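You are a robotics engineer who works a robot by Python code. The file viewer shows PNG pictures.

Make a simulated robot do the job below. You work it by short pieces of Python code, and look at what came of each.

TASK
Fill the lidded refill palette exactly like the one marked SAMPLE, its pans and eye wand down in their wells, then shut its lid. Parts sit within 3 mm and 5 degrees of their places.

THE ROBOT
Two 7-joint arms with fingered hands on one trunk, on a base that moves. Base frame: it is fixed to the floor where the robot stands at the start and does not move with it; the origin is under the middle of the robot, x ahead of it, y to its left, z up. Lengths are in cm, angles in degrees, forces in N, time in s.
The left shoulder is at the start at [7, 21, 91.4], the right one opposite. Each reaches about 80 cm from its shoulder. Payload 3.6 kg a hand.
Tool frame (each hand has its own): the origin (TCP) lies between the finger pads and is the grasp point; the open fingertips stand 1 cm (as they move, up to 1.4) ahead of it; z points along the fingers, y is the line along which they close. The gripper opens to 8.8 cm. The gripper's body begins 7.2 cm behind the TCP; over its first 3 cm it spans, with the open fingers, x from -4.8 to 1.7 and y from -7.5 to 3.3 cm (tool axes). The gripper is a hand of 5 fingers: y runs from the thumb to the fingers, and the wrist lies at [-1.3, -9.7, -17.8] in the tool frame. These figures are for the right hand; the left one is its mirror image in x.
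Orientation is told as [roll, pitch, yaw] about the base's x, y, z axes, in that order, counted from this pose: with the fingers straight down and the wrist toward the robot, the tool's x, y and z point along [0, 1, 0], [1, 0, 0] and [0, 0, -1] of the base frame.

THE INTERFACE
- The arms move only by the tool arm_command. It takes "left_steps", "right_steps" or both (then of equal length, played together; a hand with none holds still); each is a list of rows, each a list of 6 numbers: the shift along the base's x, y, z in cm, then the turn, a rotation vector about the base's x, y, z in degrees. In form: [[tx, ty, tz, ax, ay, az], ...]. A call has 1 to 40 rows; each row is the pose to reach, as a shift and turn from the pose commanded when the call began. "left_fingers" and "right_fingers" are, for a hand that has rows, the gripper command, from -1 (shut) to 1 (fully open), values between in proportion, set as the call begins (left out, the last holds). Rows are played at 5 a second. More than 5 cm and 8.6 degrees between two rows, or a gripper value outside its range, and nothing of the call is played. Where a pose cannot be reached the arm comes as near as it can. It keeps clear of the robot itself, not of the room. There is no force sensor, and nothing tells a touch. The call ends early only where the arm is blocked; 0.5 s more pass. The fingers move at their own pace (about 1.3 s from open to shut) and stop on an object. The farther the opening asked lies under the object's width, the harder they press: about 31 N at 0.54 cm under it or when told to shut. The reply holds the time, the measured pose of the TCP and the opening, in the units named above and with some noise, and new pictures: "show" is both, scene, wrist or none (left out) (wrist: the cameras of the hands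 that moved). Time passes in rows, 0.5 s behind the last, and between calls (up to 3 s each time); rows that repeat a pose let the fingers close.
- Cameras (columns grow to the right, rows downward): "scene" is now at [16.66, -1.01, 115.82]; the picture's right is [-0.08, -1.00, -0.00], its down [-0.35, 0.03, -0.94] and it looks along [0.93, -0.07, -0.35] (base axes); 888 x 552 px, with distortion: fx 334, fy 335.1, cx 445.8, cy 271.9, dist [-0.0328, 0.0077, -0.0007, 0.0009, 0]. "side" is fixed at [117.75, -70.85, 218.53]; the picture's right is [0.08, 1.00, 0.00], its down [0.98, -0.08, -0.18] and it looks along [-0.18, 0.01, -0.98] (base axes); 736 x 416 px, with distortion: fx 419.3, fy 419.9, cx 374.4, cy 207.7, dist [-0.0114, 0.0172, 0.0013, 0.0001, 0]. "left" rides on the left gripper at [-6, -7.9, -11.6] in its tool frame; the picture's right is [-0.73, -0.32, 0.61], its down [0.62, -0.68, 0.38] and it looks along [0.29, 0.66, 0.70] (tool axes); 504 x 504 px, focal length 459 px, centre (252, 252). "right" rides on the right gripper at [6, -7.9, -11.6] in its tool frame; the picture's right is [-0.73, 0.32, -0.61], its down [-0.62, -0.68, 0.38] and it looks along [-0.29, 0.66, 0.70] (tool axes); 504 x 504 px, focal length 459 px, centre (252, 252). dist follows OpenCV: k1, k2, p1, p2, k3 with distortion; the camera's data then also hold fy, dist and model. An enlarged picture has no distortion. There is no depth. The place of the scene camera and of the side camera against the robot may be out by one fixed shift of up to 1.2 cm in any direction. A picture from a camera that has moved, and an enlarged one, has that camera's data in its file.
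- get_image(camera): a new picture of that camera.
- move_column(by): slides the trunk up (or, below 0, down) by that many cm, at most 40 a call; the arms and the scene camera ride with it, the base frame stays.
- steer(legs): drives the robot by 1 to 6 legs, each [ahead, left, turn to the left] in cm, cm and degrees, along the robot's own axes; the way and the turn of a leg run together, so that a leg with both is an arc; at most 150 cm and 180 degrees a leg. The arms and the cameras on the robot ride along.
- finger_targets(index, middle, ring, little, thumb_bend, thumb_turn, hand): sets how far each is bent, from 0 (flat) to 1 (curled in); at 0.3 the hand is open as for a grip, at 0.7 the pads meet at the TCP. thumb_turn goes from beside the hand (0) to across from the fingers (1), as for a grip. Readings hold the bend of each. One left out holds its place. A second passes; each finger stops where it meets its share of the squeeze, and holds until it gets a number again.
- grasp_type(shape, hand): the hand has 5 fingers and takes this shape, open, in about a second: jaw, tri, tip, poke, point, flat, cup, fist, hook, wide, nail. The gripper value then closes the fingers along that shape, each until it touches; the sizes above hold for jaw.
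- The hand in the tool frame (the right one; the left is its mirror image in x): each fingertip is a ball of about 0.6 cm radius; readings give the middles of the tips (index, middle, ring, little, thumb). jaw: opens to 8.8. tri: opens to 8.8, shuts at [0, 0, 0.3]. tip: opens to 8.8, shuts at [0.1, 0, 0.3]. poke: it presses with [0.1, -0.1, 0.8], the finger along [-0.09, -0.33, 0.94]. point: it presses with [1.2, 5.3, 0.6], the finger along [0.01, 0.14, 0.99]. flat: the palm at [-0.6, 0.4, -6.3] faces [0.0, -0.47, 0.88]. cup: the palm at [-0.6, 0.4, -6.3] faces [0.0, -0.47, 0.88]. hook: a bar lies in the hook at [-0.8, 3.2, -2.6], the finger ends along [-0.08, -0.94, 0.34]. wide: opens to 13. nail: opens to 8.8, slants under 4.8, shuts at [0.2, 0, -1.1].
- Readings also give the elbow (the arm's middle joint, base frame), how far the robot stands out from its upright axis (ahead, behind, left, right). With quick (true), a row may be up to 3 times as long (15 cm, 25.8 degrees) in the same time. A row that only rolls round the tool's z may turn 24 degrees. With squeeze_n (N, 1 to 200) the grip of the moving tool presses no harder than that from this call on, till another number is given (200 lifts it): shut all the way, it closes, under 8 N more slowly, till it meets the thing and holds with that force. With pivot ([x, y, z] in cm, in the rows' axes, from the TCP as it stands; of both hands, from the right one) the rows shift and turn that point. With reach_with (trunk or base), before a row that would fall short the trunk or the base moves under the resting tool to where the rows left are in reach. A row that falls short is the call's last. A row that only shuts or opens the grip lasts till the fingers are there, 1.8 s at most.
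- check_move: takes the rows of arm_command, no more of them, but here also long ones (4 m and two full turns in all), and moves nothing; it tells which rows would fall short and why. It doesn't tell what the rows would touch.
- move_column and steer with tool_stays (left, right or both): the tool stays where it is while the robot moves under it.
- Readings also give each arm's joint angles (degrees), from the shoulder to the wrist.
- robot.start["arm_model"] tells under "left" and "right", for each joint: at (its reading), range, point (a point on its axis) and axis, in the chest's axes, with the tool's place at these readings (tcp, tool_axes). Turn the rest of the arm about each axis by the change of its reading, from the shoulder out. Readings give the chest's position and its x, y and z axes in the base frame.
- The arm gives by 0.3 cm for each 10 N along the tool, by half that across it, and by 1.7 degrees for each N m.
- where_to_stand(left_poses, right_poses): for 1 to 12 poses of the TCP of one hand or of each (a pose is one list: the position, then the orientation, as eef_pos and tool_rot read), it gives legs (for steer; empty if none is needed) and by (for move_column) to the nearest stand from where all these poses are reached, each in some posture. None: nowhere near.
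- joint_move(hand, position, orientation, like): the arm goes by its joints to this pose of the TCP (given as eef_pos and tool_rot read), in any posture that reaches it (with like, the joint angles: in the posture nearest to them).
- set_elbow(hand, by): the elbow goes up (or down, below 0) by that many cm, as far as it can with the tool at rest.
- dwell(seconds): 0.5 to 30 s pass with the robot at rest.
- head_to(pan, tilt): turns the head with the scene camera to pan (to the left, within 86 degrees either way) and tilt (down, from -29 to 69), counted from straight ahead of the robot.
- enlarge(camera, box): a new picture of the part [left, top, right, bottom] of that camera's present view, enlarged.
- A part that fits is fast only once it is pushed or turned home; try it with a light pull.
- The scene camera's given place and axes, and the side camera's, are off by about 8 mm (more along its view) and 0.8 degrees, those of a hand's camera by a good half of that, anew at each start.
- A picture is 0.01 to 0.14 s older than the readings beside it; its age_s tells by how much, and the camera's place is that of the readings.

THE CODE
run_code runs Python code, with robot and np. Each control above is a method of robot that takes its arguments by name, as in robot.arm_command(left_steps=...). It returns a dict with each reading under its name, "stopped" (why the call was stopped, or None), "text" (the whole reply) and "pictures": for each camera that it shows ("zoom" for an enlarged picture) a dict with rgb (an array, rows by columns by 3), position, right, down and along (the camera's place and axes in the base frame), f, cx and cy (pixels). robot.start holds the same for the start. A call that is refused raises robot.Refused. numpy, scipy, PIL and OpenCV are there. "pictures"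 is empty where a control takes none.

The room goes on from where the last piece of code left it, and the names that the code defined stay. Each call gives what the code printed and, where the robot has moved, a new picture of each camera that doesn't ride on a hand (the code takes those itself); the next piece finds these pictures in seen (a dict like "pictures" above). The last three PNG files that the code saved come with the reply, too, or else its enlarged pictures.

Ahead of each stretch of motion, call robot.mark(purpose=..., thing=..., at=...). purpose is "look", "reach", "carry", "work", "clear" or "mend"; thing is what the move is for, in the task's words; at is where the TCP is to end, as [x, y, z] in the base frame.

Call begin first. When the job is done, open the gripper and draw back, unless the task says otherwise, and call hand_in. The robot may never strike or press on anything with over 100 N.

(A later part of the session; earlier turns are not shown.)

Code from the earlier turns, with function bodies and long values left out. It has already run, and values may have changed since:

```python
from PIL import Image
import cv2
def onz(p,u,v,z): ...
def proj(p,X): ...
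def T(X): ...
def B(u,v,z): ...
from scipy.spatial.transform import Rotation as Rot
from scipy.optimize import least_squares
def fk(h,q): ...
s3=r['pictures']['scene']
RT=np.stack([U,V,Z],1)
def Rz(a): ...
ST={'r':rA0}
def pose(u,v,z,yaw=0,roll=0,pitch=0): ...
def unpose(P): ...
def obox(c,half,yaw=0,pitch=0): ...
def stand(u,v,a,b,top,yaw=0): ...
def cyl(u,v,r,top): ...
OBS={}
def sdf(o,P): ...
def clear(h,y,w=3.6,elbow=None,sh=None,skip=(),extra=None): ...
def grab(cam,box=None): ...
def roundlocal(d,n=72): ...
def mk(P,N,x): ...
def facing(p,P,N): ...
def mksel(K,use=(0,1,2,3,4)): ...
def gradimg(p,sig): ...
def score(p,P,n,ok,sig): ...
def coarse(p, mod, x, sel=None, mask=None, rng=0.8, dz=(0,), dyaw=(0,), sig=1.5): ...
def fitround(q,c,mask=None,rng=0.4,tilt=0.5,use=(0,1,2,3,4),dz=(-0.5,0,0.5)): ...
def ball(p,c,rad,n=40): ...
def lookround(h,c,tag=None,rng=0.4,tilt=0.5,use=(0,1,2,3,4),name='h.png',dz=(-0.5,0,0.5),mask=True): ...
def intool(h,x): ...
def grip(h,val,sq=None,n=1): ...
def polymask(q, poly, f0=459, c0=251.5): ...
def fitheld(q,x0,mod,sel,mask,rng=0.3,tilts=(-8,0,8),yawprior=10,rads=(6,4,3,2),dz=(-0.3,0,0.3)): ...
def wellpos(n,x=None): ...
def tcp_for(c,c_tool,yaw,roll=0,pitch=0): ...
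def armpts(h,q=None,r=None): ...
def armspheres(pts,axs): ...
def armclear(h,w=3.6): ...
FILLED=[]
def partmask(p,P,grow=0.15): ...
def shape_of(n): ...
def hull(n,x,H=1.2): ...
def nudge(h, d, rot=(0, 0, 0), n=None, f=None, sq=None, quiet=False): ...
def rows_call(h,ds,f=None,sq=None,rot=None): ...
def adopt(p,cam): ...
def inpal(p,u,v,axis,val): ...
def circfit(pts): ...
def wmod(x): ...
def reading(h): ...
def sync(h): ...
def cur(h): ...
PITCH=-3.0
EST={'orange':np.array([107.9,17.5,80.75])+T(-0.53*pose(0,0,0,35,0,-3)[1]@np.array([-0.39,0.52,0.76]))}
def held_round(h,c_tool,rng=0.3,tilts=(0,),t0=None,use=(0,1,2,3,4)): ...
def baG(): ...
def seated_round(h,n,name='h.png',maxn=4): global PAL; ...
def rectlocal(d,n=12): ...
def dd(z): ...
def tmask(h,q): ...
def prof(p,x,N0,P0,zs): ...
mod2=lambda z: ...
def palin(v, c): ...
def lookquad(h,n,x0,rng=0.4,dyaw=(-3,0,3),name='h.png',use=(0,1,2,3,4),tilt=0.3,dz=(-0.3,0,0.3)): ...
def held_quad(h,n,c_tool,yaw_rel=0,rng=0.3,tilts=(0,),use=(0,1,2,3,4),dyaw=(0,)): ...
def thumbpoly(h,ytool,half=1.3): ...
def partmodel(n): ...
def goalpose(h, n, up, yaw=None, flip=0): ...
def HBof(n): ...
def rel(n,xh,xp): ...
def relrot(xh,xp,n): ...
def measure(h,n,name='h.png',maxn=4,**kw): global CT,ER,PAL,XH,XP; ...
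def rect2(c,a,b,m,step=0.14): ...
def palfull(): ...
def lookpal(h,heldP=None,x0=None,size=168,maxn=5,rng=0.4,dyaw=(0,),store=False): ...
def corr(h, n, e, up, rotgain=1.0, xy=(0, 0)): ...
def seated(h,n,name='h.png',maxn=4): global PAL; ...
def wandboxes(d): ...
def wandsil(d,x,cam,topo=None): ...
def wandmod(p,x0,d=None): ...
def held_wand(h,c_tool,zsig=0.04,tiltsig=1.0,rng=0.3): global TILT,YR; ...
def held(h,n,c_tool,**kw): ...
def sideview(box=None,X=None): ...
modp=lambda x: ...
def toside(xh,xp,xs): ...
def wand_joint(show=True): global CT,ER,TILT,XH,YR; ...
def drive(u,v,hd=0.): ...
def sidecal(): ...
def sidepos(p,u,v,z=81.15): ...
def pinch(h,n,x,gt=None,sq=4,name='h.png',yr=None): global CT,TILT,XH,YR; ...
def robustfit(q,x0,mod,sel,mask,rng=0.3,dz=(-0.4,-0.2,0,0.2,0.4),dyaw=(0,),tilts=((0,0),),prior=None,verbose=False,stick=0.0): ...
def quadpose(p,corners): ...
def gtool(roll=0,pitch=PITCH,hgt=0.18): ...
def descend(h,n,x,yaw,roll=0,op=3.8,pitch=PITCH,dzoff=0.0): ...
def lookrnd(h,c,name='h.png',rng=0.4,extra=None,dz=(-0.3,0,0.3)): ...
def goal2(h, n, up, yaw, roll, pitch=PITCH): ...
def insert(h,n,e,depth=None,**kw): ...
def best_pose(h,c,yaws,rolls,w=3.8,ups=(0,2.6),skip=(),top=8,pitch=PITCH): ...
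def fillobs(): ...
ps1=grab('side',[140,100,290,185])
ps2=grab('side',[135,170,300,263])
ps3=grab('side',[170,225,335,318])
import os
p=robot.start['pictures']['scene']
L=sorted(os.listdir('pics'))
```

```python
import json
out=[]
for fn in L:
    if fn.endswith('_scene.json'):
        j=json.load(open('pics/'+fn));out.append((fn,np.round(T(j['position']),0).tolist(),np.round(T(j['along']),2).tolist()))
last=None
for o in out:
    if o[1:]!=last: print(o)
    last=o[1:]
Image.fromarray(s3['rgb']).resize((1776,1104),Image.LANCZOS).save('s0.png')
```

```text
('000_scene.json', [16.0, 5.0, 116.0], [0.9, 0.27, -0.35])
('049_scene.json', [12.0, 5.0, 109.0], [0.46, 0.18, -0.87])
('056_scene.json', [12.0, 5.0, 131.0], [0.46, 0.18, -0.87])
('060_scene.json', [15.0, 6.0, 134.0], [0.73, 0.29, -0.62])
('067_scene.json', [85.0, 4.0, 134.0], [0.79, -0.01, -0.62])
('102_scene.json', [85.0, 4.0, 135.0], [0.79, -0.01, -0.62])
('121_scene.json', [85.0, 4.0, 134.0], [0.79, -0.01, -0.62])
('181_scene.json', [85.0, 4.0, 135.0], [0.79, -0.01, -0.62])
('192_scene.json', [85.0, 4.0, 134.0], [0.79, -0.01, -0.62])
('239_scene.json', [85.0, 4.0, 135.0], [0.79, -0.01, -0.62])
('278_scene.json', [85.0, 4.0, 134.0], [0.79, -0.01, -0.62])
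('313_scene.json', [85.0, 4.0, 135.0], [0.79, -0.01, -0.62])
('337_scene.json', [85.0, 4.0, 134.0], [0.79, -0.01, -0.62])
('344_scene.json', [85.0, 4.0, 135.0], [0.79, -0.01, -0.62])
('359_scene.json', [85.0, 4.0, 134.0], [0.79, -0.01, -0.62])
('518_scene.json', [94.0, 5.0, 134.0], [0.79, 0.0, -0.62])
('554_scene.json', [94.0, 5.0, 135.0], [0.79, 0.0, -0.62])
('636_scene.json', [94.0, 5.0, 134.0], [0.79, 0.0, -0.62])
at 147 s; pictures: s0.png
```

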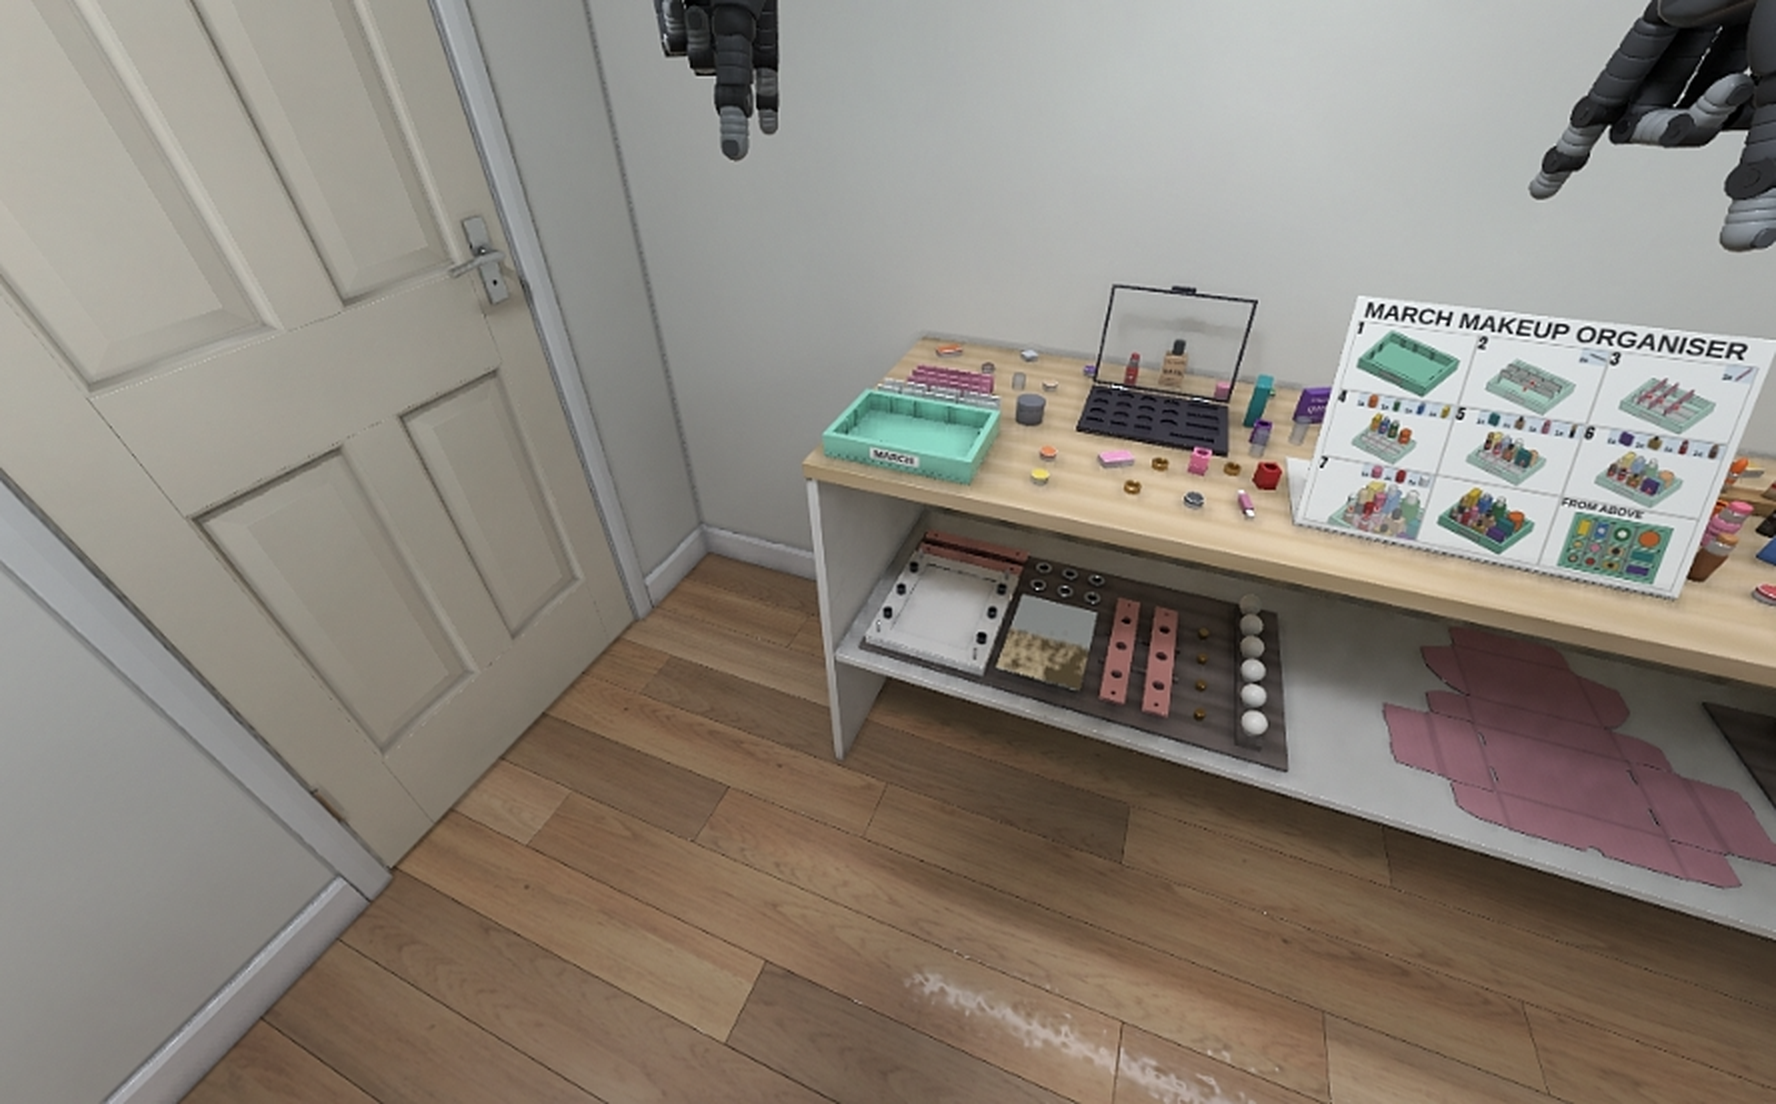

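```python
p=grab('side',[0,0,300,170]);Image.fromarray(p['rgb']).resize((1472,832),Image.LANCZOS).save('s0.png')
pf=grab('side')
for nm,px,z in (('top corner',(126,0),80),('top2',(92,66),80),('shelf',(184,15),40),('shelf',(184,15),33),('shelf2',(155,85),36),('baseL',(425,160),25),('baseR',(515,185),25),('bin',(167,98),92),('bin',(112,232),92)):
    print(nm,T(onz(pf,*px,z)))
```

```text
top corner [  61.35 -143.4    80.  ]
top2 [  89.88 -144.48   80.  ]
shelf [  39.53 -148.1    40.  ]
shelf [  35.8  -152.98   33.  ]
shelf2 [  75.9  -150.17   36.  ]
baseL [ 70.56 -17.38  25.  ]
baseR [69.91 27.1  25.  ]
bin [  97.1  -105.81   92.  ]
bin [ 143.04 -105.13   92.  ]
at 147 s; pictures: s0.png
```

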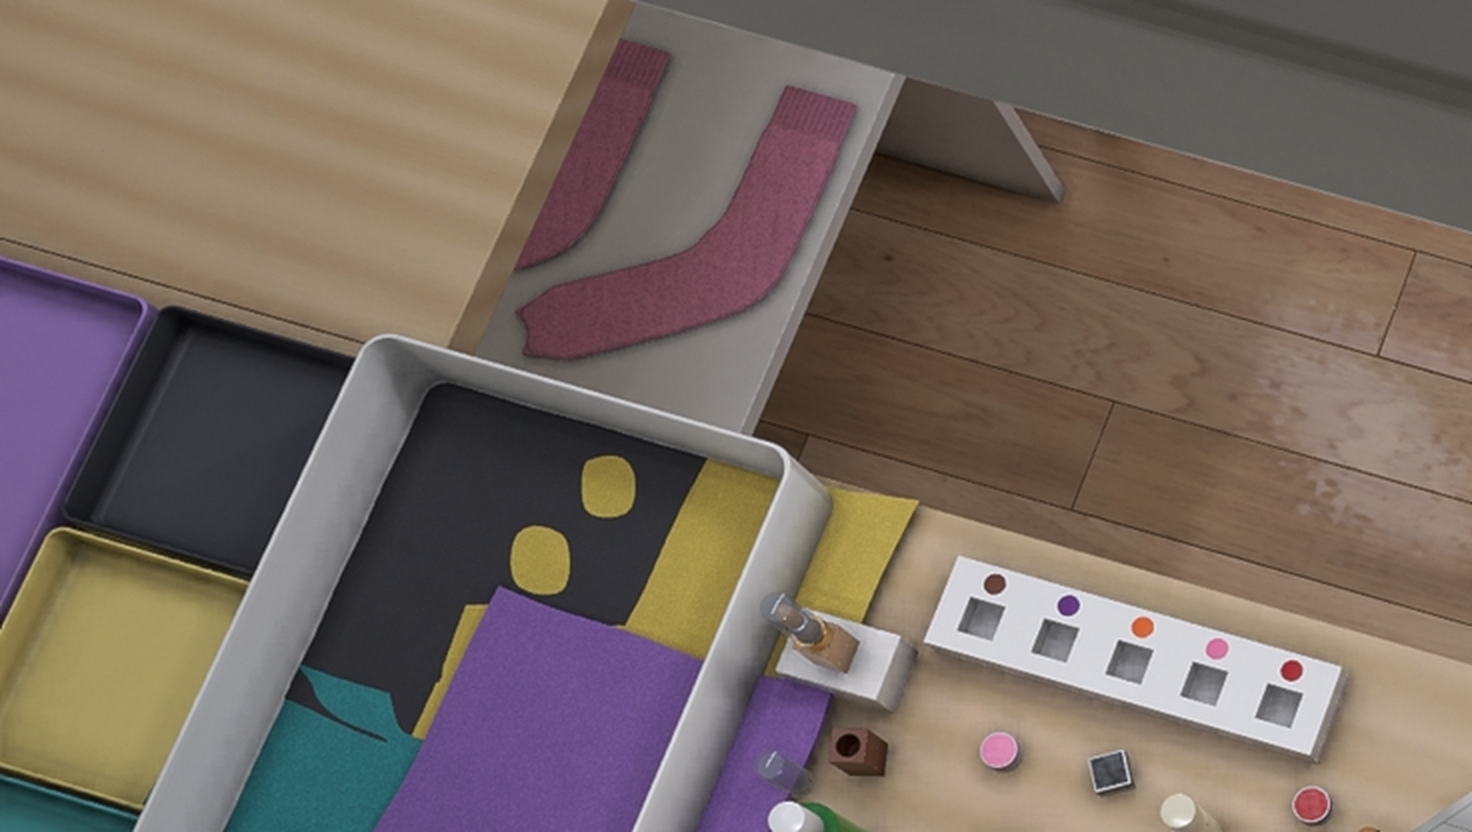

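```python
def vert(p,base,top,zb=79.9):
    b=T(onz(p,*base,zb));zs=np.arange(80,105,0.1);d=[np.linalg.norm(T(onz(p,*top,z))[:2]-b[:2]) for z in zs];i=int(np.argmin(d));return b[:2].round(1),round(zs[i],1),round(d[i],2)
for nm,p,b,t in (('creamtube',ps1,(523,346),(496,323)),('goldtube',ps2,(427,155),(386,134)),('pinktube',ps2,(562,121),(541,104)),('bluebottle',ps2,(478,80),(443,56)),('orangejar',ps2,(331,55),(297,37)),('greenbottle',ps1,(182,372),(110,334)),('lip0',ps2,(440,250),(410,241)),('browntube',ps1,(697,362),(686,352)),('browncube',ps1,(185,268),(168,257)),('clear4',ps2,(646,104),(638,95)),('clear5',ps2,(112,102),(87,92)),('orangecube',ps2,(512,183),(502,176)),('holder',ps1,(641,274),(633,271)),('rack',ps2,(477,293),(470,290)),('stick',ps1,(153,165),(92,117))):
    print(nm,vert(p,b,t))
print([T(onz(ps2,*c,82)).round(1) for c in ((486,237),(470,290),(101,174),(121,128))])
print([T(onz(ps2,*c,86)).round(1) for c in ((412,242),(339,220),(266,198),(194,176),(121,153))])
print([T(onz(ps1,*c,82.5)).round(1) for c in ((277,67),(661,179),(633,271),(242,152))])
print([T(onz(ps1,*c,83)).round(1) for c in ((222,148),(196,213),(95,181),(118,118))])
for nm,p,c in (('pink',ps1,(316,261)),('red',ps1,(629,315)),('blacksq',ps1,(428,283)),('teal',ps3,(296,163)),('cream',ps3,(439,266)),('brownrect',ps2,(357,355)),('goldsq',ps2,(259,371))): print(nm,T(onz(p,*c,81.15)))
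print(quadpose(ps1,[(407,270),(441,261),(450,296),(415,305)]))
print(quadpose(ps2,[(339,323),(374,321),(376,387),(340,390)]))
print(quadpose(ps2,[(241,355),(278,353),(277,389),(240,391)]))
print('board',[T(onz(ps3,*c,z)).round(1) for c,z in (((277,139),99.3),((657,259),99.3),((355,173),80.4),((688,273),80.4))])
```

```text
creamtube (array([110.4, -77.1]), np.float64(85.8), np.float64(0.07))
goldtube (array([123.2, -78.1]), np.float64(88.4), np.float64(0.15))
pinktube (array([117.6, -69.1]), np.float64(85.7), np.float64(0.02))
bluebottle (array([116.5, -76.4]), np.float64(87.8), np.float64(0.13))
orangejar (array([118., -88.]), np.float64(86.0), np.float64(0.22))
greenbottle (array([119.2, -99.5]), np.float64(89.9), np.float64(0.13))
lip0 (array([129.8, -74.6]), np.float64(86.1), np.float64(0.26))
browntube (array([107.9, -64.9]), np.float64(82.9), np.float64(0.15))
browncube (array([ 112. , -102.2]), np.float64(82.4), np.float64(0.03))
clear4 (array([114.5, -63.4]), np.float64(82.8), np.float64(0.06))
clear5 (array([ 126.4, -102.8]), np.float64(83.5), np.float64(0.07))
orangecube (array([123.3, -71.1]), np.float64(82.6), np.float64(0.06))
holder (array([102.9, -70.8]), np.float64(81.2), np.float64(0.31))
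rack (array([132. , -70.7]), np.float64(81.6), np.float64(0.02))
stick (array([ 105.5, -107.3]), np.float64(88.7), np.float64(0.12))
[array([127.9, -70.8,  82. ]), array([132. , -70.6,  82. ]), array([ 131.9, -100.3,   82. ]), array([ 128.2, -100.2,   82. ])]
[array([130.1, -74.5,  86. ]), array([130.1, -80.1,  86. ]), array([130.1, -85.8,  86. ]), array([130.2, -91.4,  86. ]), array([130.1, -97.2,  86. ])]
[array([  96.6, -100.1,   82.5]), array([ 96.5, -71. ,  82.5]), array([103.5, -70.6,  82.5]), array([ 103.3, -100.1,   82.5])]
[array([ 103.6, -101.3,   83. ]), array([ 108.6, -101.2,   83. ]), array([ 108.5, -108.9,   83. ]), array([ 103.6, -109.2,   83. ])]
pink [109.06 -92.78  81.15]
red [106.31 -70.21  81.15]
blacksq [108.26 -84.6   81.15]
teal [140.6  -69.08  81.15]
cream [144.56 -56.44  81.15]
brownrect [139.02 -77.22  81.15]
goldsq [142.26 -83.76  81.15]
(array([108.25, -84.6 ,  81.13]), [np.float64(32.68742908377152), np.float64(34.31925905262206), np.float64(32.20274665440546), np.float64(33.05332091670226)], [np.float64(2.46), np.float64(2.7), np.float64(2.52), np.float64(2.68)])
(array([139.03, -77.21,  81.13]), [np.float64(20.309620100258186), np.float64(22.735723870585215), np.float64(21.793285078498627), np.float64(22.06370759921367)], [np.float64(2.61), np.float64(4.93), np.float64(2.67), np.float64(5.0)])
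(array([142.33, -83.74,  81.13]), [np.float64(20.125431272975973), np.float64(19.976775435011707), np.float64(20.117253527073885), np.float64(20.18899985592813)], [np.float64(2.75), np.float64(2.67), np.float64(2.74), np.float64(2.67)])
board [array([138.8, -64.7,  99.3]), array([138.9, -38.9,  99.3]), array([140. , -64.9,  80.4]), array([139.7, -39. ,  80.4])]
at 147 s; pictures: none, as the robot has not moved
```

```python
for n,a in dict(creamtube=(110.4,-77.1,1.3,86.2),goldtube=(123.2,-78.1,1.2,88.8),pinktube=(117.6,-69.1,1.4,86.2),bluecap=(116.5,-76.4,1.1,88.2),orangejar=(118,-88,2.4,86.6),greenbottle=(119.2,-99.5,2.1,90.3),browntube=(107.9,-64.9,1.1,84.3),clear4=(114.5,-63.4,1.1,83.6),clear5=(126.4,-102.8,1.1,84),clear6=(114.5,-107,1.1,84),stick=(105.7,-107,1.5,90),ring4=(118.5,-63.8,1.15,81),ring5=(133.3,-103,1.15,81)).items(): OBS[n]=cyl(*a)
for i,v in enumerate((-74.5,-80.1,-85.8,-91.4,-97.2)): OBS[f'lip{i}']=cyl(130.05,v,0.85,86.6)
for n,a in dict(bluebottle=(116.5,-76.4,2.6,4.8,85.6,40),browncube=(112,-102.2,2.4,2.4,83.4,10),orangecube=(123.3,-71.1,2.4,2.4,83.4,-10),holder=(100,-85.4,7,29.6,82,0),rack=(130,-85.5,4.2,29.7,82,0),plinth=(106.1,-105.1,5,8,83.5,0),bin=(120,-124,48,36,93,0)).items(): OBS[n]=stand(*a)
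OBS['table']=obox([121.2,-70,78],[28,124,2])
EST['teal'][:2]=140.6,-69.08;EST['cream'][:2]=144.56,-56.44;EST['pink'][:2]=109.06,-92.78;EST['blacksq'][:2]=108.25,-84.6;EST['goldsq'][:2]=142.3,-83.75
QY=dict(blacksq=33,brownrect=22,goldsq=20)
def looseobs():
    for n in list(OBS):
        if n.startswith('pan_'): del OBS[n]
    for n,c in EST.items():
        if n in FILLED or n in TAKEN: continue
        s=shape_of(n);OBS['pan_'+n]=cyl(c[0],c[1],1.3,81.2) if s=='round' else stand(c[0],c[1],*((2.6,2.6) if s=='sq' else (5,2.6)),81.2,QY.get(n,20))
TAKEN=[];looseobs()
print(OBS['wall'],OBS['board'],OBS['sbase'])
def chestof(u,v,z,hd=0): return np.array([u+0.25,v,z]),Rz(hd)
def fkT(h,q,ch):
    p,R,pts,axs=fk(h,q);c,A=ch;return A@p+c,A@R,pts@A.T+c,axs@A.T
RNG={h:np.array(robot.start['arm_model'][h]['range']) for h in('left','right')}
def ik(h,y,ch,q0,elbow=None,mg=3,wq=0.002):
    p,R=pose(*y);p=T(p);R=RT.T@R;lo=RNG[h][:,0]+mg;hi=RNG[h][:,1]-mg;q0=np.clip(q0,lo+.1,hi-.1)
    def f(q):
        a,Ra,pts,axs=fkT(h,q,ch);r=np.r_[a-p,Rot.from_matrix(Ra@R.T).as_rotvec()*20,(q-q0)*wq]
        return r if elbow is None else np.r_[r,(pts[3]-elbow)*0.02]
    s=least_squares(f,q0,bounds=(lo,hi),x_scale=30,max_nfev=40);return s.x,np.linalg.norm(s.fun[:6])
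def armcl(h,q,ch,k=2):
    a,Ra,pts,axs=fkT(h,q,ch);Gs=armspheres(pts,axs);out=[]
    for kk,A in Gs.items():
        for n,o in OBS.items():
            if n.startswith(('in_','pan_','ring')): continue
            out.append((round(float((sdf(o,A[:,:3])-A[:,3]).min()),1),n,kk))
    return sorted(out)[:k],pts[3].round(0)
r=ST['r'];ch=chestof(77.9,5,113.4)
q,er=ik('left',unpose(cur('left')),ch,np.array(r['left_joint angles'])+5);print(q,er,r['left_joint angles'],armcl('left',q,ch),T(r['left_elbow']))
for h in('right','left'):
    print(h)
    for n in ('cream','teal'):
        out=[]
        for yw in range(-90,121,15):
            for rl in range(-45,46,15):
                for pt in (-30,-15,-3,10,20):
                    y=tcp_for(EST[n],gtool(rl,pt),yw,rl,pt);cl=[a for a in clear(h,y,3.6,skip=('pan_'+n,)) if not(a[1]=='table' and a[2] in('index','thumb') and a[0]>0.3)]
                    out.append((cl[0][0],yw,rl,pt,cl[:2]))
        out.sort(key=lambda a:-a[0]);print(n)
        for a in out[:10]:print(a)
```

```text
('b', array([158.9, -50. , 100. ]), array([ 10., 200., 100.]), array([[1., 0., 0.],
       [0., 1., 0.],
       [0., 0., 1.]])) ('b', array([130.64, -51.5 ,  89.74]), array([ 0.25, 12.9 , 12.12]), array([[ 0.78,  0.  ,  0.63],
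       [ 0.  ,  1.  ,  0.  ],
       [-0.63,  0.  ,  0.78]])) ('b', array([131.  , -51.5 ,  80.25]), array([ 8.5 , 13.  ,  0.25]), array([[1., 0., 0.],
       [0., 1., 0.],
       [0., 0., 1.]]))
[  91.86   28.92 -119.02  111.53   41.66  -35.51   61.35] 0.00011822400205193388 [90.9, 29.5, -117.7, 111.9, 41.5, -36.4, 60.5] ([(13.5, 'jar', 'fore'), (14.0, 'palette', 'fore')], array([113.,  39., 113.])) [112.82  39.28 112.45]
right
cream
(2.8, 105, -30, -15, [(2.8, 'wall', 'curled'), (3.56, 'board', 'wrist')])
(2.41, 120, -45, -3, [(2.41, 'sbase', 'index'), (2.46, 'pan_teal', 'cam')])
(2.02, 105, -30, -30, [(2.02, 'rack', 'cam'), (2.04, 'pan_teal', 'cam')])
(1.62, 75, -15, -30, [(1.62, 'wall', 'curled'), (1.84, 'board', 'cam')])
(1.3, 90, -15, -30, [(1.3, 'wall', 'curled'), (3.07, 'rack', 'cam')])
(1.3, 90, -15, -15, [(1.3, 'wall', 'curled'), (2.34, 'board', 'wrist')])
(1.12, 120, -30, -3, [(1.12, 'wall', 'wrist'), (2.18, 'board', 'wrist')])
(0.97, 120, -45, -15, [(0.97, 'pan_teal', 'cam'), (2.52, 'pan_brownrect', 'cam')])
(0.93, 90, -30, -15, [(0.93, 'board', 'wrist'), (2.23, 'sample', 'wrist')])
(0.74, 90, -30, -30, [(0.74, 'rack', 'cam'), (2.04, 'lip0', 'wrist')])
teal
(3.52, 45, 0, -3, [(3.52, 'sbase', 'tips'), (3.57, 'wall', 'palm')])
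(3.19, 45, 15, -15, [(3.19, 'wall', 'palm'), (3.25, 'pan_brownrect', 'thumb')])
(3.18, 45, -15, -3, [(3.18, 'board', 'cam'), (3.43, 'sbase', 'tips')])
(3.11, 30, 15, -15, [(3.11, 'pan_brownrect', 'curled'), (3.5, 'lip1', 'flange')])
(3.07, 30, 15, -3, [(3.07, 'wall', 'palm'), (3.6, 'pan_brownrect', 'curled')])
(2.91, 60, 0, -3, [(2.91, 'sbase', 'tips'), (3.3, 'wall', 'palm')])
(2.89, 15, 15, -3, [(2.89, 'board', 'cam'), (3.12, 'pan_brownrect', 'curled')])
(2.87, 30, 0, -15, [(2.87, 'lip0', 'flange'), (3.66, 'board', 'cam')])
(2.83, 60, -15, -3, [(2.83, 'sbase', 'tips'), (2.97, 'lip0', 'cam')])
(2.7, 45, 0, -15, [(2.7, 'lip0', 'cam'), (3.64, 'sbase', 'tips')])
left
cream
(2.0, 45, 15, -30, [(2.0, 'board', 'flange'), (2.17, 'wall', 'index')])
(1.63, 60, 0, -30, [(1.63, 'board', 'flange'), (2.42, 'lip0', 'wrist')])
(1.48, 75, -15, -30, [(1.48, 'lip0', 'wrist'), (1.92, 'board', 'flange')])
(1.3, -90, 15, -30, [(1.3, 'wall', 'curled'), (1.47, 'yellowbox', 'wrist')])
(1.05, 45, 30, -30, [(1.05, 'wall', 'palm'), (2.75, 'sbase', 'thumb')])
(0.74, 30, 30, -15, [(0.74, 'wall', 'palm'), (1.11, 'board', 'wrist')])
(0.72, 30, 30, -30, [(0.72, 'lip0', 'wrist'), (0.92, 'pan_teal', 'cam')])
(0.66, 60, 15, -30, [(0.66, 'wall', 'cam'), (3.13, 'sbase', 'thumb')])
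(0.55, 15, 45, -15, [(0.55, 'pan_teal', 'cam'), (0.74, 'wall', 'index')])
(0.5, 105, -45, -15, [(0.5, 'lip0', 'wrist'), (0.67, 'sbase', 'curled')])
teal
(4.17, 30, 15, -3, [(4.17, 'sbase', 'tips'), (4.21, 'pan_brownrect', 'thumb')])
(3.79, 15, 15, -3, [(3.79, 'lip1', 'cam'), (4.58, 'wall', 'index')])
(3.68, 0, 15, 10, [(3.68, 'wall', 'curled'), (3.81, 'board', 'flange')])
(3.56, 45, 15, -3, [(3.56, 'sbase', 'tips'), (3.58, 'pan_brownrect', 'thumb')])
(3.52, 30, 30, -3, [(3.52, 'wall', 'palm'), (3.56, 'pan_brownrect', 'thumb')])
(3.52, 45, 0, -3, [(3.52, 'sbase', 'tips'), (4.02, 'pan_brownrect', 'tips')])
(3.38, 15, 15, 10, [(3.38, 'wall', 'palm'), (4.7, 'sbase', 'tips')])
(3.25, 45, 15, -15, [(3.25, 'pan_brownrect', 'thumb'), (3.69, 'sbase', 'tips')])
(3.18, 30, 30, -15, [(3.18, 'pan_brownrect', 'thumb'), (3.36, 'lip1', 'flange')])
(3.16, 30, 0, -3, [(3.16, 'board', 'palm'), (3.96, 'sbase', 'curled')])
at 147 s; pictures: none, as the robot has not moved
```

```python
def hcl(h,c,yw,rl,pt=PITCH,w=3.6,skip=(),k=3,up=0):
    y=tcp_for(np.array(c[:3])+[0,0,up],gtool(rl,pt),yw,rl,pt)
    return [a for a in clear(h,y,w,skip=skip) if not(a[1] in('table','palette') and a[2] in('index','thumb') and a[0]>0.2)][:k]
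for h in('right','left'):
    out=[]
    for yw in range(-130,136,5):
        for rl in range(-60,61,5):
            for pt in (-8,-3):
                cl=hcl(h,EST['cream'],yw,rl,pt,3.4,('pan_cream','pan_teal','pan_brownrect'));out.append((cl[0][0],yw,rl,pt,cl))
    out.sort(key=lambda a:-a[0]);print(h)
    shown=[]
    for a in out:
        if all(abs(a[1]-b[1])>12 or abs(a[2]-b[2])>8 or a[3]!=b[3] for b in shown): print(a);shown.append(a)
        if len(shown)>11:break
```

```text
right
(2.84, 115, -40, -8, [(2.84, 'wall', 'tips'), (2.93, 'sbase', 'index'), (3.24, 'board', 'wrist')])
(2.62, 120, -40, -3, [(2.62, 'sbase', 'index'), (2.63, 'board', 'wrist'), (2.65, 'wall', 'tips')])
(2.44, 120, -50, -8, [(2.44, 'sbase', 'index'), (2.68, 'wall', 'tips'), (2.9, 'rack', 'cam')])
(2.23, 110, -30, -8, [(2.23, 'board', 'wrist'), (2.92, 'wall', 'wrist'), (3.36, 'sbase', 'index')])
(2.22, 120, -50, -3, [(2.22, 'sbase', 'index'), (2.67, 'wall', 'tips'), (3.08, 'rack', 'cam')])
(1.45, 135, -50, -3, [(1.45, 'wall', 'wrist'), (2.06, 'sbase', 'index'), (5.96, 'board', 'flange')])
(1.38, 115, -30, -3, [(1.38, 'board', 'wrist'), (2.26, 'wall', 'wrist'), (3.06, 'sbase', 'index')])
(1.19, 105, -20, -8, [(1.19, 'wall', 'wrist'), (1.96, 'board', 'wrist'), (3.78, 'sbase', 'index')])
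(0.87, 90, -10, -8, [(0.87, 'wall', 'curled'), (1.14, 'board', 'wrist'), (2.99, 'sample', 'cam')])
(0.73, 135, -50, -8, [(0.73, 'wall', 'wrist'), (2.29, 'sbase', 'index'), (6.88, 'board', 'flange')])
(0.58, 100, -40, -8, [(0.58, 'board', 'wrist'), (1.85, 'sample', 'flange'), (2.4, 'rack', 'cam')])
(0.58, 100, -15, -3, [(0.58, 'board', 'wrist'), (1.03, 'wall', 'wrist'), (3.72, 'sample', 'cam')])
left
(1.44, 105, -35, -8, [(1.44, 'sbase', 'curled'), (1.48, 'board', 'flange'), (1.81, 'wall', 'cam')])
(1.25, -130, 45, -8, [(1.25, 'wall', 'wrist'), (1.76, 'yellowbox', 'cam'), (1.89, 'sbase', 'cam')])
(1.14, 110, -35, -3, [(1.14, 'board', 'wrist'), (1.23, 'wall', 'cam'), (1.29, 'sbase', 'curled')])
(0.95, -130, 40, -3, [(0.95, 'board', 'wrist'), (0.97, 'wall', 'wrist'), (2.31, 'yellowbox', 'cam')])
(0.78, -130, 50, -3, [(0.78, 'board', 'wrist'), (1.43, 'sbase', 'cam'), (1.61, 'yellowbox', 'cam')])
(0.76, 5, 50, -8, [(0.76, 'wall', 'index'), (1.35, 'board', 'wrist'), (2.01, 'sbase', 'thumb')])
(0.74, 0, 55, -3, [(0.74, 'table', 'cam'), (0.78, 'wall', 'index'), (1.38, 'rack', 'cam')])
(0.54, 15, 40, -8, [(0.54, 'wall', 'index'), (0.66, 'board', 'wrist'), (1.94, 'sample', 'wrist')])
(0.49, 105, -45, -8, [(0.49, 'sbase', 'curled'), (0.99, 'table', 'curled'), (1.4, 'board', 'flange')])
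(0.49, 120, -45, -8, [(0.49, 'sbase', 'curled'), (0.99, 'table', 'curled'), (1.13, 'wall', 'cam')])
(0.45, -120, 30, -8, [(0.45, 'wall', 'wrist'), (1.0, 'board', 'wrist'), (3.07, 'yellowbox', 'cam')])
(0.4, 10, 45, -3, [(0.4, 'wall', 'index'), (0.94, 'board', 'wrist'), (2.17, 'sbase', 'tips')])
at 147 s; pictures: none, as the robot has not moved
```

```python
QN={'right':np.array([95,45,-118,105,45,-40,62.]),'left':np.array([95,45,-118,105,45,-40,62.])}
def swivels(h,y,ch,dzs=(-16,-8,0,8),q0=None,pr=True):
    out=[];sg=1 if h=='left' else -1
    sh=ch[0]+ch[1]@np.array([6.78,sg*20.94,0]);p,R=pose(*y);w=T(p+R@np.array([sg*1.3,-9.7,-17.8]))
    d=w-sh;L=np.linalg.norm(d);a=d/L;l1,l2=30.7,29.3
    s=(l1**2-l2**2+L**2)/(2*L);rr=np.sqrt(max(l1**2-s**2,1));up=np.array([0,0,1.])-a*a[2];up/=np.linalg.norm(up);side=np.cross(up,a)*sg
    q=QN[h] if q0 is None else q0
    for ang in dzs:
        el=sh+a*s+rr*(side*np.cos(np.radians(ang))+up*np.sin(np.radians(ang)))
        q1,er=ik(h,y,ch,q,el);cl,elb=armcl(h,q1,ch);out.append((ang,round(er,2),q1.round(0),cl,elb))
        if pr: print('  sw',ang,'L %.0f'%L,'err',round(er,2),q1.round(0).astype(int).tolist(),cl,elb)
    return out
ycream=tcp_for(EST['cream'],gtool(-38,-5),116,-38,-5);print(ycream,clear('right',ycream,3.4,skip=('pan_cream',))[:6])
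yteal=tcp_for(EST['teal'],gtool(10),25,10,PITCH);print(clear('left',yteal,3.6,skip=('pan_teal',))[:5])
for st in ((86,-85,113.4,0),(86,-95,113.4,0),(86,-85,122,0),(86,-75,122,0),(86,-100,118,10)):
    ch=chestof(*st);print(st,'right');swivels('right',ycream,ch,(0,30,60));print('   left');swivels('left',yteal,ch,(0,30,60))
```

```text
(np.float64(144.28964309668703), np.float64(-56.58790107210327), np.float64(81.36424918224611), np.float64(116.0), np.float64(-38.0), np.float64(-5.0)) [(1.59, 'table', 'thumb'), (2.45, 'board', 'wrist'), (2.79, 'wall', 'tips'), (2.86, 'sbase', 'index'), (3.63, 'pan_teal', 'cam'), (4.2, 'sample', 'flange')]
[(1.92, 'table', 'index'), (4.35, 'sbase', 'tips'), (4.59, 'board', 'palm'), (4.62, 'pan_brownrect', 'thumb'), (4.7, 'wall', 'index')]
(86, -85, 113.4, 0) right
  sw 0 L 62 err 1.96 [68, -20, -90, 30, 117, -29, -104] [(4.5, 'board', 'fore'), (6.0, 'sample', 'fore')] [119. -93. 103.]
  sw 30 L 62 err 1.96 [68, -20, -90, 30, 117, -29, -104] [(4.5, 'board', 'fore'), (6.0, 'sample', 'fore')] [119. -93. 103.]
  sw 60 L 62 err 1.96 [68, -20, -90, 30, 117, -29, -104] [(4.5, 'board', 'fore'), (6.0, 'sample', 'fore')] [119. -93. 103.]
   left
  sw 0 L 43 err 0.01 [94, 26, -124, 100, 50, -78, 110] [(2.5, 'card', 'elbow'), (4.3, 'card', 'upper')] [122. -53. 114.]
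  sw 30 L 43 err 0.0 [96, 25, -127, 100, 51, -76, 111] [(3.4, 'card', 'elbow'), (5.1, 'card', 'upper')] [122. -53. 115.]
  sw 60 L 43 err 0.0 [108, 14, -144, 100, 61, -63, 121] [(7.4, 'board', 'fore'), (7.5, 'sample', 'fore')] [122. -58. 120.]
(86, -95, 113.4, 0) right
  sw 0 L 68 err 8.91 [65, -20, -90, 41, 100, -18, -88] [(3.0, 'bin', 'elbow'), (5.2, 'greenbottle', 'elbow')] [ 118. -103.  102.]
  sw 30 L 68 err 8.91 [65, -20, -90, 41, 100, -18, -88] [(3.0, 'bin', 'elbow'), (5.2, 'greenbottle', 'elbow')] [ 118. -103.  102.]
  sw 60 L 68 err 8.91 [65, -20, -90, 41, 100, -18, -88] [(3.0, 'bin', 'elbow'), (5.2, 'greenbottle', 'elbow')] [ 118. -103.  102.]
   left
  sw 0 L 41 err 0.01 [84, 46, -110, 104, 38, -78, 95] [(-2.7, 'card', 'elbow'), (0.8, 'card', 'fore')] [116. -54. 110.]
  sw 30 L 41 err 0.0 [98, 41, -130, 104, 45, -70, 104] [(2.2, 'card', 'elbow'), (3.8, 'card', 'fore')] [118. -56. 115.]
  sw 60 L 41 err 0.0 [107, 33, -144, 104, 49, -62, 113] [(6.6, 'card', 'elbow'), (7.0, 'card', 'fore')] [119. -59. 119.]
(86, -85, 122, 0) right
  sw 0 L 65 err 4.51 [59, -20, -90, 27, -58, 23, 62] [(5.6, 'board', 'fore'), (6.9, 'sample', 'fore')] [117. -93. 108.]
  sw 30 L 65 err 4.51 [59, -20, -90, 27, -58, 23, 62] [(5.6, 'board', 'fore'), (6.9, 'sample', 'fore')] [117. -93. 108.]
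  sw 60 L 65 err 4.51 [59, -20, -90, 27, -58, 23, 62] [(5.6, 'board', 'fore'), (6.9, 'sample', 'fore')] [117. -93. 108.]
   left
  sw 0 L 47 err 0.01 [76, 26, -114, 89, 36, -78, 107] [(1.5, 'card', 'elbow'), (4.9, 'card', 'fore')] [121. -53. 114.]
  sw 30 L 47 err 0.0 [84, 21, -128, 89, 43, -72, 115] [(5.7, 'card', 'elbow'), (6.4, 'sample', 'fore')] [122. -55. 117.]
  sw 60 L 47 err 0.0 [94, 12, -144, 89, 52, -62, 124] [(7.5, 'board', 'fore'), (7.7, 'sample', 'fore')] [123. -59. 122.]
(86, -75, 122, 0) right
  sw 0 L 60 err 0.01 [69, -17, -134, 24, 13, 32, 34] [(3.7, 'board', 'fore'), (5.2, 'wall', 'fore')] [119. -85. 110.]
  sw 30 L 60 err 0.01 [69, -17, -136, 24, 15, 32, 33] [(3.7, 'board', 'fore'), (5.2, 'wall', 'fore')] [119. -85. 110.]
  sw 60 L 60 err 0.01 [70, -17, -138, 24, 18, 32, 32] [(3.7, 'board', 'fore'), (5.2, 'wall', 'fore')] [119. -85. 110.]
   left
  sw 0 L 50 err 0.01 [80, 7, -122, 78, 47, -78, 113] [(4.1, 'card', 'elbow'), (5.6, 'sample', 'fore')] [123. -53. 115.]
  sw 30 L 50 err 0.0 [83, 5, -127, 78, 52, -75, 116] [(5.6, 'card', 'elbow'), (6.0, 'sample', 'fore')] [123. -54. 117.]
  sw 60 L 50 err 0.0 [92, -5, -144, 78, 65, -63, 124] [(7.4, 'board', 'fore'), (7.6, 'sample', 'fore')] [124. -58. 121.]
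(86, -100, 118, 10) right
  sw 0 L 69 err 9.21 [63, -20, -90, 30, 107, -15, -94] [(6.4, 'lip1', 'fore'), (6.6, 'bin', 'elbow')] [ 119. -102.  106.]
  sw 30 L 69 err 9.21 [63, -20, -90, 30, 107, -15, -94] [(6.4, 'lip1', 'fore'), (6.6, 'bin', 'elbow')] [ 119. -102.  106.]
  sw 60 L 69 err 9.21 [63, -20, -90, 30, 107, -15, -94] [(6.4, 'lip1', 'fore'), (6.6, 'bin', 'elbow')] [ 119. -102.  106.]
   left
  sw 0 L 47 err 0.0 [71, 37, -99, 89, 31, -71, 83] [(-2.7, 'card', 'fore'), (1.2, 'card', 'elbow')] [111. -58. 109.]
  sw 30 L 47 err 0.0 [89, 31, -126, 89, 41, -61, 98] [(2.7, 'card', 'fore'), (3.6, 'card', 'elbow')] [114. -60. 116.]
  sw 60 L 47 err 0.0 [99, 22, -144, 89, 48, -51, 109] [(7.5, 'card', 'fore'), (7.9, 'card', 'elbow')] [116. -63. 120.]
at 147 s; pictures: none, as the robot has not moved
```

```python
def posesearch(h,n,yaws,rolls,pts=(PITCH,),w=3.6,top=7,c=None,skip=()):
    out=[]
    for yw in yaws:
        for rl in rolls:
            for pt in pts:
                cl=hcl(h,EST[n] if c is None else c,yw,rl,pt,w,('pan_'+n,)+tuple(skip));out.append((cl[0][0],yw,rl,pt,cl))
    out.sort(key=lambda a:-a[0]);shown=[];print(h,n)
    for a in out:
        if all(abs(a[1]-b[1])>18 or abs(a[2]-b[2])>18 for b in shown): print('  ',a);shown.append(a)
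        if len(shown)>=top:break
for n in('blue','white','green'):
    posesearch('left',n,range(-130,61,10),range(-30,41,10));posesearch('right',n,range(-60,131,10),range(-40,31,10))
```

```text
left blue
   (1.91, -130, 0, -3.0, [(1.91, 'board', 'palm'), (1.94, 'goldbottle', 'thumb'), (2.62, 'goldcap', 'thumb')])
   (1.43, 20, 20, -3.0, [(1.43, 'card', 'wrist'), (1.69, 'board', 'palm'), (1.83, 'sample', 'cam')])
   (1.36, -110, -10, -3.0, [(1.36, 'goldbottle', 'thumb'), (2.45, 'goldcap', 'thumb'), (2.63, 'yellowbox', 'palm')])
   (1.29, -130, -20, -3.0, [(1.29, 'board', 'palm'), (1.47, 'yellowbox', 'palm'), (2.29, 'goldbottle', 'tips')])
   (0.96, -90, 20, -3.0, [(0.96, 'fin0', 'cam'), (1.03, 'goldbottle', 'thumb'), (2.03, 'goldcap', 'thumb')])
   (0.86, -110, 10, -3.0, [(0.86, 'goldbottle', 'thumb'), (1.51, 'goldcap', 'thumb'), (3.11, 'board', 'curled')])
   (0.79, -80, -10, -3.0, [(0.79, 'goldbottle', 'thumb'), (1.62, 'goldcap', 'thumb'), (2.01, 'yellowbox', 'curled')])
right blue
   (1.92, 40, 0, -3.0, [(1.92, 'card', 'wrist'), (1.97, 'sample', 'palm'), (1.99, 'board', 'palm')])
   (1.48, 100, -30, -3.0, [(1.48, 'goldbottle', 'curled'), (1.64, 'sample', 'flange'), (2.38, 'board', 'thumb')])
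   (1.2, -60, -10, -3.0, [(1.2, 'goldbottle', 'thumb'), (1.55, 'goldcap', 'thumb'), (2.44, 'fin0', 'wrist')])
   (1.02, 80, -20, -3.0, [(1.02, 'goldbottle', 'curled'), (1.97, 'goldcap', 'index'), (2.51, 'sample', 'flange')])
   (0.95, -40, -20, -3.0, [(0.95, 'goldcap', 'thumb'), (1.07, 'goldbottle', 'thumb'), (1.59, 'fin0', 'wrist')])
   (0.95, 60, -10, -3.0, [(0.95, 'goldbottle', 'index'), (2.07, 'goldcap', 'index'), (2.25, 'card', 'wrist')])
   (0.53, 20, 10, -3.0, [(0.53, 'board', 'palm'), (0.97, 'sample', 'palm'), (1.18, 'card', 'wrist')])
left white
   (1.47, -90, 10, -3.0, [(1.47, 'wall', 'curled'), (1.74, 'redcap', 'thumb'), (2.74, 'yellowbox', 'palm')])
   (1.2, -40, 10, -3.0, [(1.2, 'yellowbox', 'thumb'), (1.24, 'wall', 'curled'), (2.62, 'board', 'cam')])
   (1.12, -110, 20, -3.0, [(1.12, 'yellowbox', 'palm'), (1.15, 'wall', 'wrist'), (1.47, 'redcap', 'thumb')])
   (1.1, -70, 10, -3.0, [(1.1, 'wall', 'curled'), (2.0, 'yellowbox', 'thumb'), (2.45, 'redcap', 'thumb')])
   (1.0, -10, -10, -3.0, [(1.0, 'board', 'cam'), (1.23, 'wall', 'curled'), (1.54, 'redcap', 'curled')])
   (0.09, -90, 30, -3.0, [(0.09, 'yellowbox', 'palm'), (2.07, 'redcap', 'thumb'), (2.16, 'purplebox', 'cam')])
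   (0.04, 10, -20, -3.0, [(0.04, 'board', 'cam'), (0.23, 'redcap', 'curled'), (0.89, 'yellowbox', 'thumb')])
right white
   (2.23, -50, 0, -3.0, [(2.23, 'wall', 'palm'), (2.32, 'yellowbox', 'thumb'), (3.04, 'redcap', 'thumb')])
   (1.68, -30, 0, -3.0, [(1.68, 'wall', 'index'), (1.68, 'yellowbox', 'thumb'), (4.02, 'redcap', 'thumb')])
   (1.41, -10, 0, -3.0, [(1.41, 'wall', 'index'), (1.44, 'yellowbox', 'thumb'), (1.78, 'board', 'wrist')])
   (1.38, 0, -20, -3.0, [(1.38, 'yellowbox', 'thumb'), (1.39, 'wall', 'index'), (2.42, 'purplebox', 'cam')])
   (1.1, -20, -20, -3.0, [(1.1, 'wall', 'index'), (2.16, 'yellowbox', 'thumb'), (3.04, 'purplebox', 'cam')])
   (0.57, 20, -20, -3.0, [(0.57, 'yellowbox', 'thumb'), (1.6, 'wall', 'curled'), (2.43, 'board', 'wrist')])
   (0.45, -40, 20, -3.0, [(0.45, 'yellowbox', 'thumb'), (1.9, 'board', 'flange'), (2.51, 'wall', 'index')])
left green
   (2.42, 60, -10, -3.0, [(2.42, 'lidwin', 'palm'), (2.44, 'lidR', 'palm'), (2.73, 'pinkcyl', 'curled')])
   (2.35, 40, -10, -3.0, [(2.35, 'lidwin', 'palm'), (2.37, 'lidR', 'palm'), (2.39, 'wall', 'index')])
   (1.76, -40, 20, -3.0, [(1.76, 'wall', 'curled'), (2.03, 'tealbox', 'flange'), (2.17, 'lidR', 'flange')])
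   (1.7, 20, -10, -3.0, [(1.7, 'lidwin', 'palm'), (1.71, 'lidR', 'palm'), (1.78, 'wall', 'index')])
   (1.69, -10, 30, -3.0, [(1.69, 'wall', 'curled'), (1.72, 'purplebox', 'cam'), (2.56, 'goldcap', 'cam')])
   (1.5, -10, 10, -3.0, [(1.5, 'wall', 'curled'), (2.74, 'tealbox', 'flange'), (3.48, 'lidR', 'flange')])
   (1.46, 30, 10, -3.0, [(1.46, 'wall', 'index'), (4.95, 'pinkcyl', 'curled'), (5.08, 'purplebox', 'thumb')])
right green
   (2.59, 100, -20, -3.0, [(2.59, 'purplebox', 'cam'), (2.71, 'wall', 'curled'), (3.9, 'pinkcyl', 'index')])
   (2.33, 70, -30, -3.0, [(2.33, 'purplebox', 'cam'), (2.59, 'tealbox', 'palm'), (2.81, 'clear3', 'cam')])
   (1.68, -10, 20, -3.0, [(1.68, 'wall', 'index'), (3.06, 'lidR', 'cam'), (3.1, 'purplebox', 'palm')])
   (1.6, 10, -20, -3.0, [(1.6, 'wall', 'curled'), (1.65, 'lidR', 'flange'), (1.92, 'lidwin', 'palm')])
   (1.4, 0, 0, -3.0, [(1.4, 'lidR', 'cam'), (1.48, 'wall', 'index'), (2.38, 'lidwin', 'cam')])
   (1.31, 80, -10, -3.0, [(1.31, 'wall', 'curled'), (4.05, 'purplebox', 'cam'), (4.51, 'pinkcyl', 'index')])
   (1.28, 100, -40, -3.0, [(1.28, 'goldbottle', 'cam'), (1.42, 'purplebox', 'thumb'), (1.62, 'goldcap', 'cam')])
at 147 s; pictures: none, as the robot has not moved
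```

```python
import time
def standsearch(h,y,vs,zs,u=87,sws=(0,25,50),top=4,hd=0):
    out=[]
    for v in vs:
        for z in zs:
            ch=chestof(u,v,z,hd);sg=1 if h=='left' else -1
            sh=ch[0]+ch[1]@np.array([6.78,sg*20.94,0]);p,R=pose(*y);w=T(p+R@np.array([sg*1.3,-9.7,-17.8]))
            if np.linalg.norm(w-sh)>59: continue
            for a in swivels(h,y,ch,sws,pr=False):
                if a[1]<0.05:
                    mg=min((a[2]-RNG[h][:,0]).min(),(RNG[h][:,1]-a[2]).min());out.append((a[3][0][0],v,z,a[0],a[2].astype(int).tolist(),a[3][0][1:],a[4].tolist(),mg))
    out.sort(key=lambda a:-min(a[0],6)-0.1*min(a[-1],12))
    for a in out[:top]:print('   ',a)
t0=time.time()
for h,n,yw,rl in (('right','blue',40,0),('right','blue',70,-15),('left','blue',-120,-5),('left','blue',20,20),('right','white',-30,0),('right','white',-5,-10),('left','white',-80,10),('left','green',30,10),('left','green',-10,10),('right','green',-5,10)):
    print(h,n,yw,rl);standsearch(h,tcp_for(EST[n],gtool(rl),yw,rl,PITCH),range(-60,21,10),(114,122,130),top=3)
print(time.time()-t0)
```

```text
right blue 40 0
    (3.2, -50, 114, 0, [77, 0, -106, 98, 34, -62, 77], ('card', 'fore'), [124.0, -68.0, 106.0], np.float64(19.0))
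    (2.9, -40, 114, 0, [76, 19, -106, 115, 30, -61, 75], ('fin1', 'fore'), [123.0, -68.0, 106.0], np.float64(20.0))
    (2.7, -40, 114, 25, [93, 11, -123, 115, 30, -52, 94], ('card', 'fore'), [125.0, -65.0, 114.0], np.float64(24.0))
right blue 70 -15
    (3.0, -50, 114, 0, [77, 1, -107, 99, 34, -52, 46], ('fin1', 'fore'), [124.0, -69.0, 107.0], np.float64(24.0))
    (3.0, -50, 114, 25, [92, -5, -121, 99, 35, -43, 64], ('card', 'fore'), [124.0, -66.0, 114.0], np.float64(18.0))
    (3.0, -40, 114, 25, [93, 13, -124, 115, 26, -43, 65], ('card', 'fore'), [125.0, -65.0, 114.0], np.float64(23.0))
left blue -120 -5
    (6.6, -60, 130, 25, [73, 40, -132, 62, -28, 61, 50], ('card', 'fore'), [117.0, -21.0, 121.0], np.float64(15.0))
    (6.1, -50, 114, 50, [98, 44, -132, 95, 143, -57, -101], ('card', 'fore'), [118.0, -9.0, 116.0], np.float64(15.0))
    (6.5, -50, 122, 50, [83, 41, -125, 85, 139, -55, -105], ('card', 'fore'), [118.0, -10.0, 117.0], np.float64(22.0))
left blue 20 20
    (1.1, -40, 114, 0, [109, -5, -140, 115, 71, -78, 136], ('card', 'fore'), [124.0, -24.0, 122.0], np.float64(3.0))
    (1.1, -40, 114, 25, [109, -5, -140, 115, 71, -78, 136], ('card', 'fore'), [124.0, -24.0, 122.0], np.float64(3.0))
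    (1.1, -40, 114, 50, [109, -5, -140, 115, 71, -78, 136], ('card', 'fore'), [124.0, -24.0, 122.0], np.float64(3.0))
right white -30 0
    (6.2, 0, 130, 50, [76, 37, -135, 73, 29, -41, 122], ('board', 'fore'), [119.0, -38.0, 122.0], np.float64(12.0))
    (5.5, -10, 130, 25, [69, 31, -119, 75, 28, -55, 117], ('board', 'fore'), [119.0, -45.0, 119.0], np.float64(26.0))
    (5.8, -10, 130, 50, [78, 24, -139, 75, 35, -49, 129], ('board', 'fore'), [122.0, -42.0, 122.0], np.float64(8.0))
right white -5 -10
    (5.0, 0, 130, 50, [76, 39, -134, 74, 18, -33, 104], ('board', 'fore'), [118.0, -39.0, 122.0], np.float64(13.0))
    (4.7, -10, 130, 25, [69, 33, -119, 77, 21, -48, 96], ('board', 'fore'), [119.0, -46.0, 119.0], np.float64(28.0))
    (4.9, -10, 130, 50, [79, 26, -139, 77, 25, -43, 111], ('board', 'fore'), [121.0, -43.0, 122.0], np.float64(8.0))
left white -80 10
    (5.1, -60, 130, 0, [67, 33, -124, 42, -5, 42, 56], ('wall', 'fore'), [118.0, -24.0, 118.0], np.float64(23.0))
    (5.1, -60, 130, 25, [69, 32, -131, 42, 4, 42, 52], ('wall', 'fore'), [119.0, -25.0, 119.0], np.float64(16.0))
    (5.1, -50, 122, 0, [81, 37, -123, 71, -29, 26, 87], ('wall', 'fore'), [120.0, -13.0, 116.0], np.float64(24.0))
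left green 30 10
    (6.2, -60, 130, 50, [72, 42, -131, 60, 37, -36, 101], ('card', 'fore'), [117.0, -20.0, 121.0], np.float64(16.0))
    (6.2, -50, 122, 25, [80, 45, -120, 85, 36, -60, 98], ('card', 'fore'), [117.0, -9.0, 116.0], np.float64(21.0))
    (6.2, -50, 130, 25, [67, 38, -116, 69, 31, -53, 101], ('card', 'fore'), [117.0, -12.0, 119.0], np.float64(28.0))
left green -10 10
    (5.9, -50, 114, 0, [72, 64, -94, 97, 43, -42, 43], ('lidR', 'fore'), [109.0, -2.0, 109.0], np.float64(39.0))
    (5.9, -50, 114, 25, [95, 60, -126, 97, 41, -34, 58], ('lidR', 'fore'), [111.0, -3.0, 114.0], np.float64(21.0))
    (5.9, -50, 122, 0, [60, 58, -91, 87, 33, -34, 48], ('lidR', 'fore'), [110.0, -4.0, 113.0], np.float64(47.0))
right green -5 10
    (7.0, -20, 114, 50, [100, 1, -135, 87, 49, -46, 125], ('card', 'upper'), [125.0, -39.0, 118.0], np.float64(12.0))
    (7.1, 0, 130, 50, [76, 26, -134, 77, 11, -32, 130], ('tealbox', 'fore'), [121.0, -33.0, 121.0], np.float64(13.0))
    (7.1, -20, 122, 50, [87, -1, -136, 76, 40, -45, 127], ('tealbox', 'fore'), [125.0, -38.0, 118.0], np.float64(11.0))
44.61020278930664
at 147 s; pictures: none, as the robot has not moved
```

```python
def wire(p,names,col=(255,0,0),scale=2):
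    im=np.ascontiguousarray(cv2.resize(p['rgb'],None,fx=scale,fy=scale,interpolation=cv2.INTER_CUBIC))
    for n in names:
        o=OBS[n];segs=[]
        if o[0]=='b':
            C=np.array([[i,j,k] for i in(-1,1) for j in(-1,1) for k in(-1,1)])
            P=(C*o[2])@o[3].T+o[1]
            segs=[(P[i],P[j]) for i in range(8) for j in range(i) if np.abs(C[i]-C[j]).sum()==2]
        else:
            a=np.radians(np.arange(0,361,20))
            for z in(80,o[3]):
                P=np.c_[o[1][0]+o[2]*np.cos(a),o[1][1]+o[2]*np.sin(a),a*0+z];segs+=list(zip(P[:-1],P[1:]))
        for a_,b_ in segs:
            X=np.array([B(*a_),B(*b_)])
            if ((X-p['position'])@p['along']).min()<1: continue
            q=(proj(p,X)+0.5)*scale-0.5
            if np.abs(q).max()<2e4: cv2.line(im,tuple(np.round(q[0]).astype(int)),tuple(np.round(q[1]).astype(int)),col,1,cv2.LINE_AA)
    return Image.fromarray(im)
NM=['tealbox','purplecube','purplebox','goldbottle','goldcap','yellowbox','redcap','clear2','clear3','pinkcyl','board','sbase','card','pan_blue','pan_white','pan_green','lidR']
pa=grab('scene',[520,290,730,420]);wire(pa,NM,scale=1.6).save('s0.png')
pb=grab('side',[300,235,460,325]);wire(pb,NM).save('s1.png')
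```

```text
at 147 s; pictures: s0.png, s1.png
```

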